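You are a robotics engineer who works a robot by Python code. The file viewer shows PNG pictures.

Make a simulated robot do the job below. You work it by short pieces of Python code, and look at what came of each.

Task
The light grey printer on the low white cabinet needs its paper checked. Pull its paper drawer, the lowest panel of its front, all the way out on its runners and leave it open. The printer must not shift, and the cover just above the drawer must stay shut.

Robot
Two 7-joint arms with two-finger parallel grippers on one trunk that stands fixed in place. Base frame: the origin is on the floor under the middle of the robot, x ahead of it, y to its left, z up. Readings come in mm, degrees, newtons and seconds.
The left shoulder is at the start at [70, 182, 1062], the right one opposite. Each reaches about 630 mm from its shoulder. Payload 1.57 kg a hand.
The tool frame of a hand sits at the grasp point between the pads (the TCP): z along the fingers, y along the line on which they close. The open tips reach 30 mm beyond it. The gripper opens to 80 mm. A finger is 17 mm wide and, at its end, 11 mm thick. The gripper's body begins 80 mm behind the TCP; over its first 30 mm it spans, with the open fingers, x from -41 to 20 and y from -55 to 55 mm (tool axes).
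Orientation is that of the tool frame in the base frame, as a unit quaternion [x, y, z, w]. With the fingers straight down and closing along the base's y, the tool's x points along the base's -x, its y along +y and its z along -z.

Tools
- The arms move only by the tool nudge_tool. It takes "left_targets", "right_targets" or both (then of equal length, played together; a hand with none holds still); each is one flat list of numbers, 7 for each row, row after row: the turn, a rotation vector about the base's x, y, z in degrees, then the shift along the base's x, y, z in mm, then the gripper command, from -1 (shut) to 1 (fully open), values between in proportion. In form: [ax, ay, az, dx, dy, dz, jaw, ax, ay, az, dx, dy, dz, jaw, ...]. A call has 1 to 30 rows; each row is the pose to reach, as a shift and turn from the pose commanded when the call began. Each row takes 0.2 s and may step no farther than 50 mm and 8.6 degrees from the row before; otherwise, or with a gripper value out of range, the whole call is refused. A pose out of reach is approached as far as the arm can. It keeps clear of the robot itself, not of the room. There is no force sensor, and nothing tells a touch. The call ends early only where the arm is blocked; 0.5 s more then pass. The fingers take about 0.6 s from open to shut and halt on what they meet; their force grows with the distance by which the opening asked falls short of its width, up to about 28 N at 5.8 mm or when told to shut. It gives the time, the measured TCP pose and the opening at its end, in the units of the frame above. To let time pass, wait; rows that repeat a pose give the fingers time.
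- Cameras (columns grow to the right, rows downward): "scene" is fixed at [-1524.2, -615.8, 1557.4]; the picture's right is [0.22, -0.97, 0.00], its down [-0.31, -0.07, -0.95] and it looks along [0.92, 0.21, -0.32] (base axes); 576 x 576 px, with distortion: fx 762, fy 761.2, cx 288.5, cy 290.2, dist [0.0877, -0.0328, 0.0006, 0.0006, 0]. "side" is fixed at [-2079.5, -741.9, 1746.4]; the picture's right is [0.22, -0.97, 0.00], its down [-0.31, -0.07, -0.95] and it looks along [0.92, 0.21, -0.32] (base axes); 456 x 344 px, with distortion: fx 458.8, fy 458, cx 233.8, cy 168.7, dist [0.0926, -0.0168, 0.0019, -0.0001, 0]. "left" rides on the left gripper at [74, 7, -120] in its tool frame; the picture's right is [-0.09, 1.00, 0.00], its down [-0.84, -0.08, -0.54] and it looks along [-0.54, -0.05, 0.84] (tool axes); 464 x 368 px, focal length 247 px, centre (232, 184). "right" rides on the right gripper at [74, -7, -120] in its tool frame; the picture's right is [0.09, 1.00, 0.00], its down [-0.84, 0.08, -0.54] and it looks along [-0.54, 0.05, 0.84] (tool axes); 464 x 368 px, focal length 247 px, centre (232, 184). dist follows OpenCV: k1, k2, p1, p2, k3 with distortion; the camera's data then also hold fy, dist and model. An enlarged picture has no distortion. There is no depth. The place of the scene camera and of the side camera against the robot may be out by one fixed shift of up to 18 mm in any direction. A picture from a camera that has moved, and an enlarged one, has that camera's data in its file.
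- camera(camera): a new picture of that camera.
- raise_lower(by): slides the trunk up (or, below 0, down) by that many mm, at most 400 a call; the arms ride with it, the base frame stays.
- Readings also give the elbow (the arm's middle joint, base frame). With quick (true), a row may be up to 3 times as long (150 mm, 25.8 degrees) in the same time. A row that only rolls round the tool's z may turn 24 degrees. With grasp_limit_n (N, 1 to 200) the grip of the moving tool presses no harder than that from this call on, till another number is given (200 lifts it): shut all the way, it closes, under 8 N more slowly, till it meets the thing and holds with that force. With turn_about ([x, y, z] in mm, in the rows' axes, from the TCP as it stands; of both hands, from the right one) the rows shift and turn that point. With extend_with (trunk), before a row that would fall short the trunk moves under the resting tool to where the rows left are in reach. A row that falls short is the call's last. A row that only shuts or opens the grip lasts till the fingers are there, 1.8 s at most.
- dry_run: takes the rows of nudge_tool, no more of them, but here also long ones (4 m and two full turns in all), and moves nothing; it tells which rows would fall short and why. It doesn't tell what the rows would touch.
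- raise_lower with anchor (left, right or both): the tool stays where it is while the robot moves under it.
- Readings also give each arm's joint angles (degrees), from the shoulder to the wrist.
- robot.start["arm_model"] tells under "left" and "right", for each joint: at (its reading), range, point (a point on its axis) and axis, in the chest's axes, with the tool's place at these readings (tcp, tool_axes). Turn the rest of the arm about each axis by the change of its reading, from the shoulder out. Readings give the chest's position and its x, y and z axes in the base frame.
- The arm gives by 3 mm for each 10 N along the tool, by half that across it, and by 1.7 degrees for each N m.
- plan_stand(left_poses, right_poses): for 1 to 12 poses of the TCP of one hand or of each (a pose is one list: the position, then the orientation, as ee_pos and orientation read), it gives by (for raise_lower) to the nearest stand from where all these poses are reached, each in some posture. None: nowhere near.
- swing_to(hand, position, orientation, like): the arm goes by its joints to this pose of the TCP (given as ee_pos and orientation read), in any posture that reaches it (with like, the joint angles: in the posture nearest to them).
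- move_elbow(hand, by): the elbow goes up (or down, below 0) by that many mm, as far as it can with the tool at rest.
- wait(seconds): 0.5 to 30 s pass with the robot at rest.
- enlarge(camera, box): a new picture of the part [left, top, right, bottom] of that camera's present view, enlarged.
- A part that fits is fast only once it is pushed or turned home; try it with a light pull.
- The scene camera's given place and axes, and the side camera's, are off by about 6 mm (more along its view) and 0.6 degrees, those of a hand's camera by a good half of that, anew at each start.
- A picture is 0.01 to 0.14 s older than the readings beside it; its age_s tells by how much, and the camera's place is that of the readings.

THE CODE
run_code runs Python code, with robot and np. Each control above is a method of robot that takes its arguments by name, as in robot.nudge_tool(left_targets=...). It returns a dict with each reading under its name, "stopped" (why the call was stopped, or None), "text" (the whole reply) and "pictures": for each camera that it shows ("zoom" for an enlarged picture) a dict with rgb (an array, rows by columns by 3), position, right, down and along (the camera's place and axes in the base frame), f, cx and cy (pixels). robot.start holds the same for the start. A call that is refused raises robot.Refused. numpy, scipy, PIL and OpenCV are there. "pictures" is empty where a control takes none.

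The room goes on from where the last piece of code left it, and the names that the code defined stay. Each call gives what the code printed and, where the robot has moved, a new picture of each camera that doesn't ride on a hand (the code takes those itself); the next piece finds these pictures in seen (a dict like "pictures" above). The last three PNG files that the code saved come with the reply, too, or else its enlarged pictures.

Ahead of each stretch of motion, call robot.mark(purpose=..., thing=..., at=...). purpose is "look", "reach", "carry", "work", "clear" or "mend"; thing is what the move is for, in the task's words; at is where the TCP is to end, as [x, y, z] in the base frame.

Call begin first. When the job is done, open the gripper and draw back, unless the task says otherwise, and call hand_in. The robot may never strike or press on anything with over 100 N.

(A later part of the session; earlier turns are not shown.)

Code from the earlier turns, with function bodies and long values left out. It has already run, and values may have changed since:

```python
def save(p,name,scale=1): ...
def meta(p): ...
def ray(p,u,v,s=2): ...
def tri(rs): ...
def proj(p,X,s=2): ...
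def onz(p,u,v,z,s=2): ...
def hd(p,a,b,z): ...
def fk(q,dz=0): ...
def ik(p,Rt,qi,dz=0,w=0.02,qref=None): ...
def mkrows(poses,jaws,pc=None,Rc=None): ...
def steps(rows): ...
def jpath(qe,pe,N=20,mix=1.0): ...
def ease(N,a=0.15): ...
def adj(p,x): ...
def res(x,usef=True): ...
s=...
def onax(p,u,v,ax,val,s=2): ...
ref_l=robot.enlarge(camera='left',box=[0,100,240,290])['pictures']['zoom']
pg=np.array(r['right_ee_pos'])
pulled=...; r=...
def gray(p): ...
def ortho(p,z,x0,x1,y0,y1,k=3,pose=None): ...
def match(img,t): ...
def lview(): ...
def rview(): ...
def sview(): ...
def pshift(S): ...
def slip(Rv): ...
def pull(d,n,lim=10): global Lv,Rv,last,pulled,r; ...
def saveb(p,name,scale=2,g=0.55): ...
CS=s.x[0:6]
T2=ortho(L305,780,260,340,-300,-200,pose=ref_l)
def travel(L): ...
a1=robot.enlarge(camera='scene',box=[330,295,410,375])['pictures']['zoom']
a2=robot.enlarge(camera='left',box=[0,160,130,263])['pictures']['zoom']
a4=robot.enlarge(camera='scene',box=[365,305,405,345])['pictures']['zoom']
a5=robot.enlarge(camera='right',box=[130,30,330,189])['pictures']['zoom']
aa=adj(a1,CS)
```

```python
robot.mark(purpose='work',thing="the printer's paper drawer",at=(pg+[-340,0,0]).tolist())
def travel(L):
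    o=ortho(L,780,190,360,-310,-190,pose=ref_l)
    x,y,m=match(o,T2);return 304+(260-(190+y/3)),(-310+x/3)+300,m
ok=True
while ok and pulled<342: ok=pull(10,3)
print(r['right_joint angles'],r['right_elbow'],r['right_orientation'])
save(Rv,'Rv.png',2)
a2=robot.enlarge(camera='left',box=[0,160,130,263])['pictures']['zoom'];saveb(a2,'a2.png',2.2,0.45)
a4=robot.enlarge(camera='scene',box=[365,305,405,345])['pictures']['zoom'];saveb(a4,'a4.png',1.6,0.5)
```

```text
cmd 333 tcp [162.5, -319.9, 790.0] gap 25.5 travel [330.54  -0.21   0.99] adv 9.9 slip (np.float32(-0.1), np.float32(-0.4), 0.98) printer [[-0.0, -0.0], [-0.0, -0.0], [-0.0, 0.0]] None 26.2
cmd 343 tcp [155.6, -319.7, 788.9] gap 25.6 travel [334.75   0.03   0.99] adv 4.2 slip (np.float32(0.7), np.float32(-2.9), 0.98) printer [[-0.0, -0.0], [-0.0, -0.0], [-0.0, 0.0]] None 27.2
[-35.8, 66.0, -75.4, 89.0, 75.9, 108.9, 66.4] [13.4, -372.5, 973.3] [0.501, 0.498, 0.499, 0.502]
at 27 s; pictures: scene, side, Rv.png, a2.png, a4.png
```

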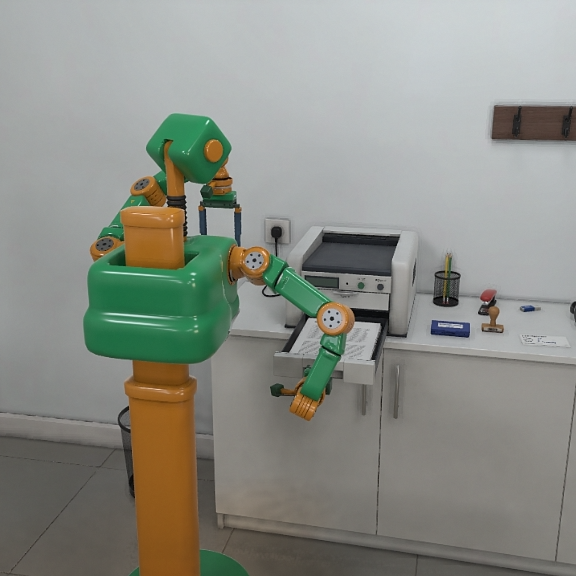

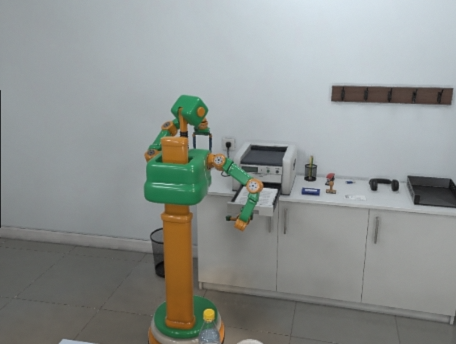

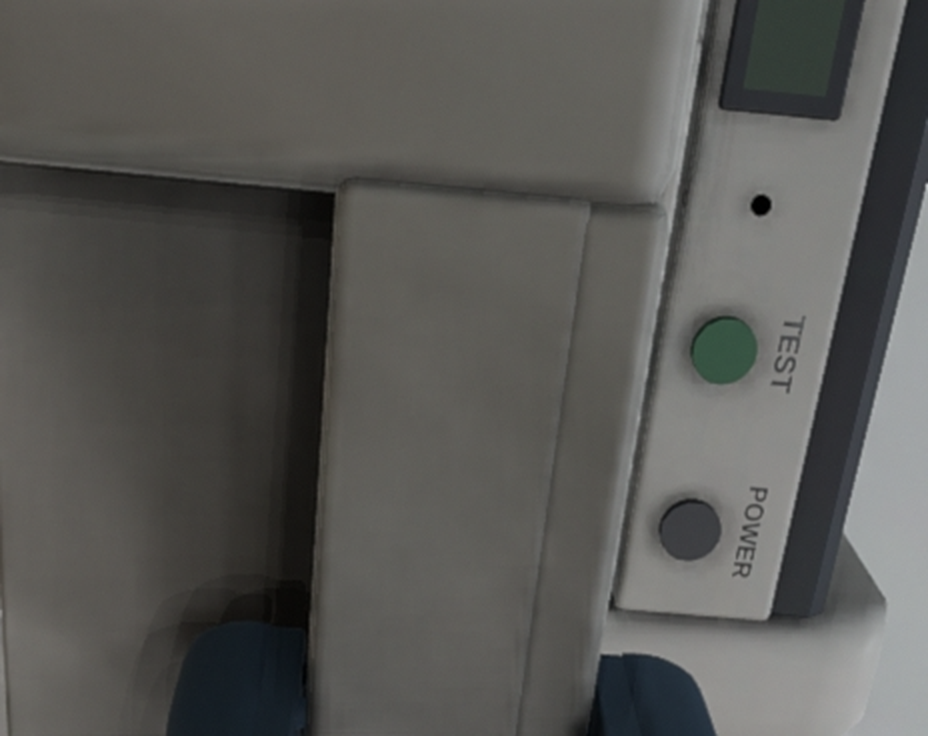

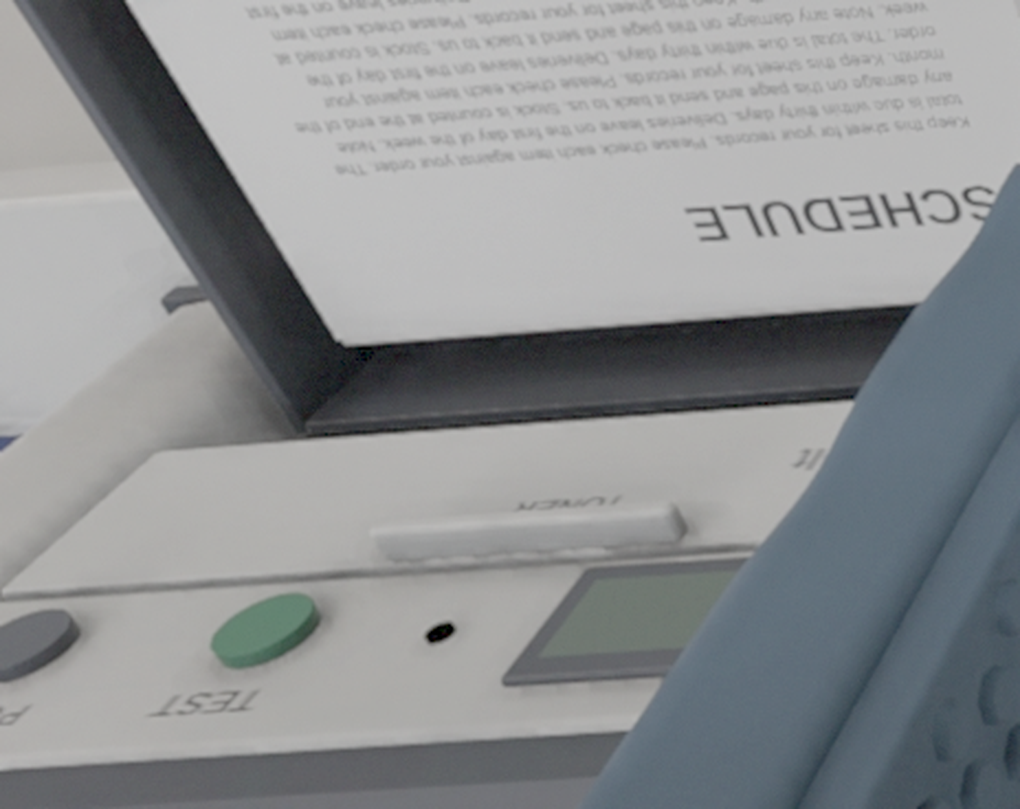

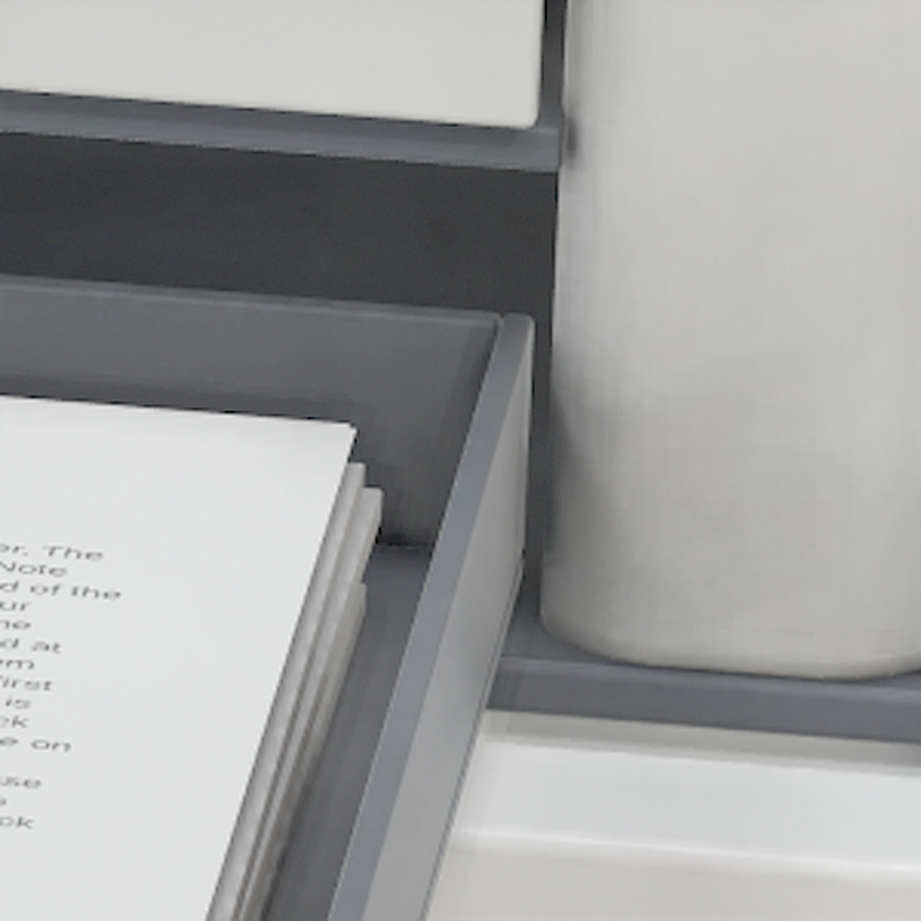

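```python
pc=np.array(r['right_ee_pos'])
def back(D,dy=0):
    rows=[0,0,0,0,0,0,0.1]
    for s_ in ease(8,0.3): rows+=[0,0,0,-D*s_,dy*max(0,(s_-0.4)/0.6),0,min(1,0.1+1.5*s_)]
    return [float(a) for a in rows]
ch=None
for D in (75,65,55,45):
    t=robot.dry_run(right_targets=back(D))['text'];print(D,t)
    if t.startswith('every'): ch=D;break
if ch:
    robot.mark(purpose='clear',thing="the printer's paper drawer",at=(pc+[-ch,0,0]).tolist())
    r=robot.nudge_tool(right_targets=back(ch));print(r['text'])
    print('travel',travel(lview()),'printer',pshift(sview()))
    save(robot.camera(camera='right')['pictures']['right'],'r5.png',2)
    save(robot.enlarge(camera='scene',box=[245,215,445,415])['pictures']['zoom'],'S.png',1.6)
    a4=robot.enlarge(camera='scene',box=[365,305,405,345])['pictures']['zoom'];saveb(a4,'a4.png',1.6,0.5)
```

```text
75 every row is in reach
t: 29.7
left_ee_pos: [328.4, -14.4, 1058.4]
left_orientation: [-0.001, 1.0, 0.001, -0.001]
left_finger_gap: 80.0
left_joint angles: [119.2, -1.9, -74.0, 62.5, 111.3, -115.1, 73.5]
left_elbow: [258.0, 153.8, 1172.2]
right_ee_pos: [75.3, -319.6, 787.9]
right_orientation: [0.5, 0.502, 0.499, 0.499]
right_finger_gap: 79.5
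right_joint angles: [-51.4, 53.7, -65.1, 70.6, 68.0, 116.3, 74.4]
right_elbow: [-39.9, -344.1, 965.0]
right joints allow a turn about the tool's z of: [90.0, -250.0]
trunk travel left (down, up): [-700.0, 240.0]
chest position: [0.7, -2.3, 1063.6]
chest axes: [[1.0, 0.0, -0.0006], [0.0, 1.0, 0.0017], [0.0006, -0.0017, 1.0]]
travel (np.float32(333.31305), np.float32(0.18151855), 0.9927449822425842) printer [[-0.0, -0.0], [-0.0, -0.0], [-0.0, 0.0]]
at 30 s; pictures: scene, side, r5.png, S.png, a4.png
```

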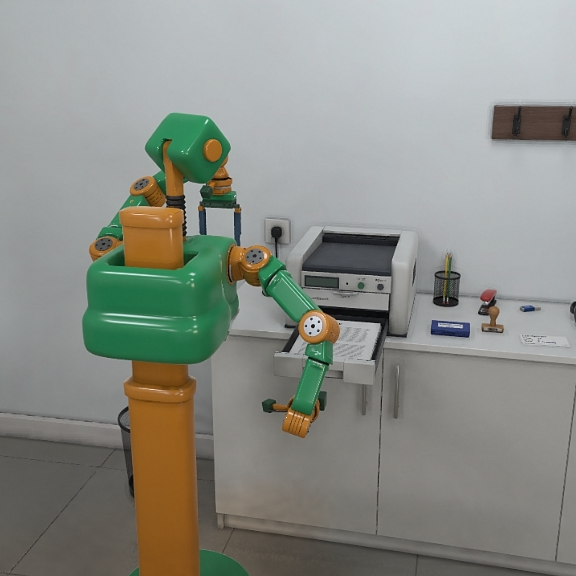

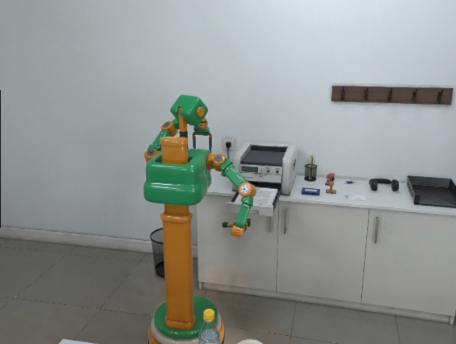

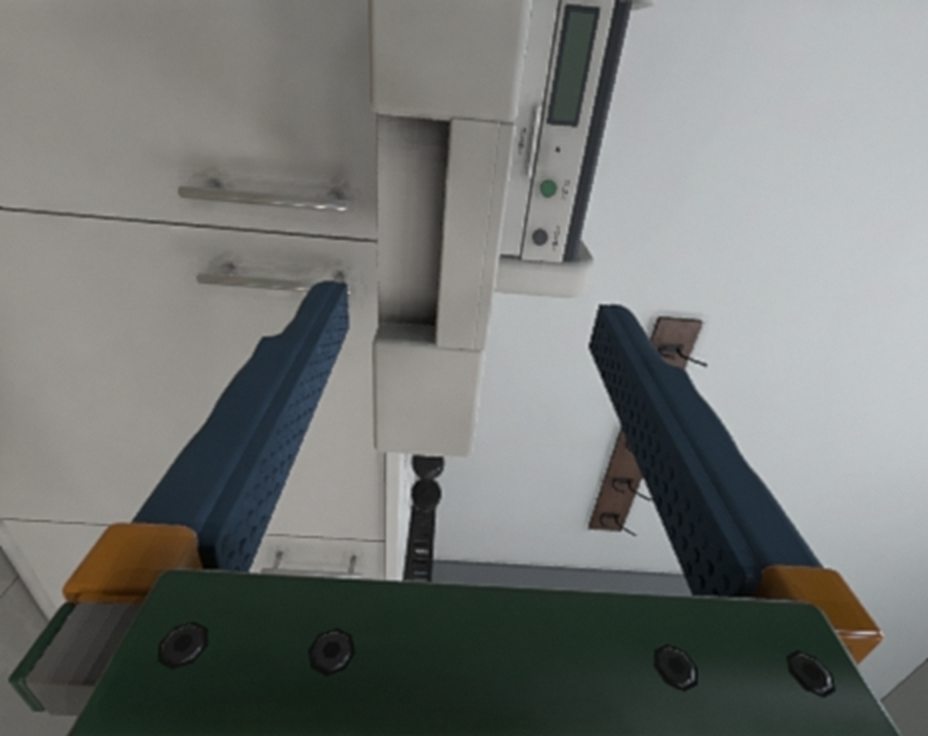

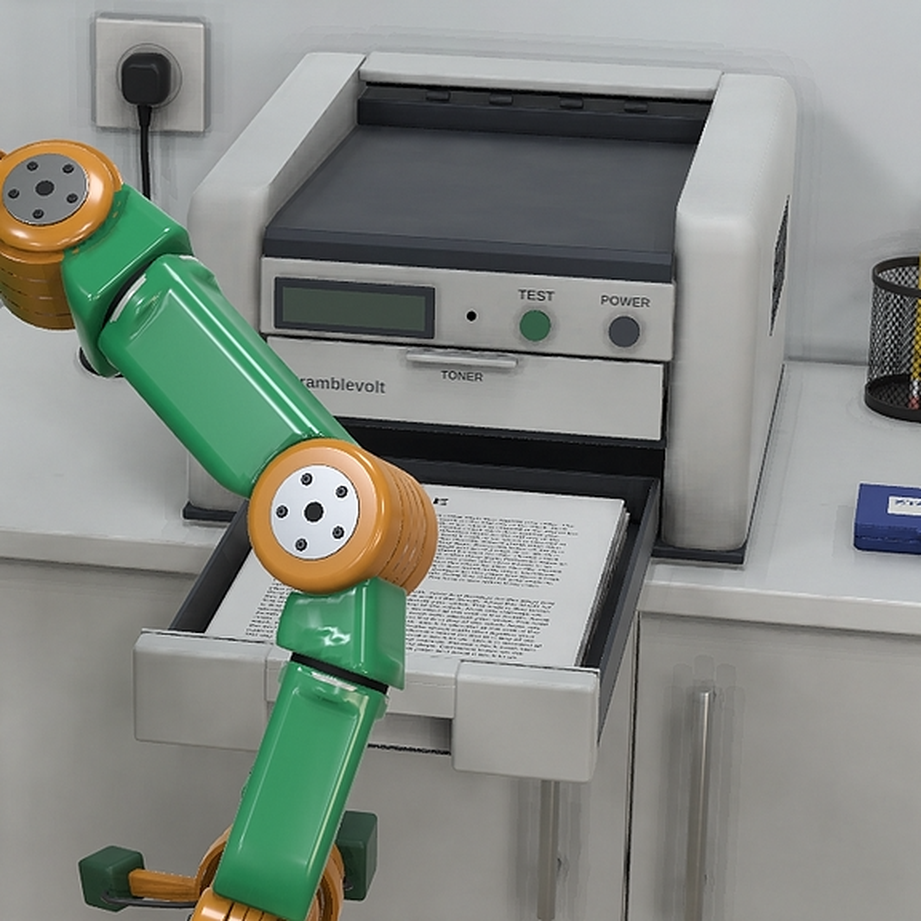

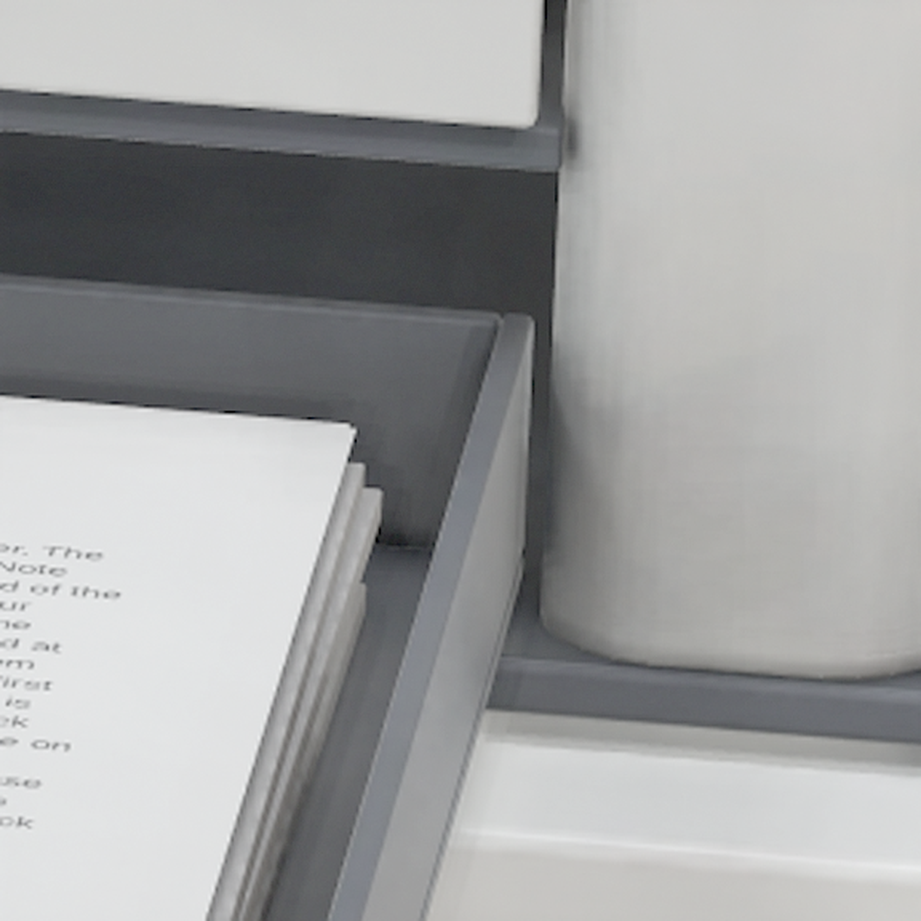

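Request:
hand_in()

```text
Handed in.
```

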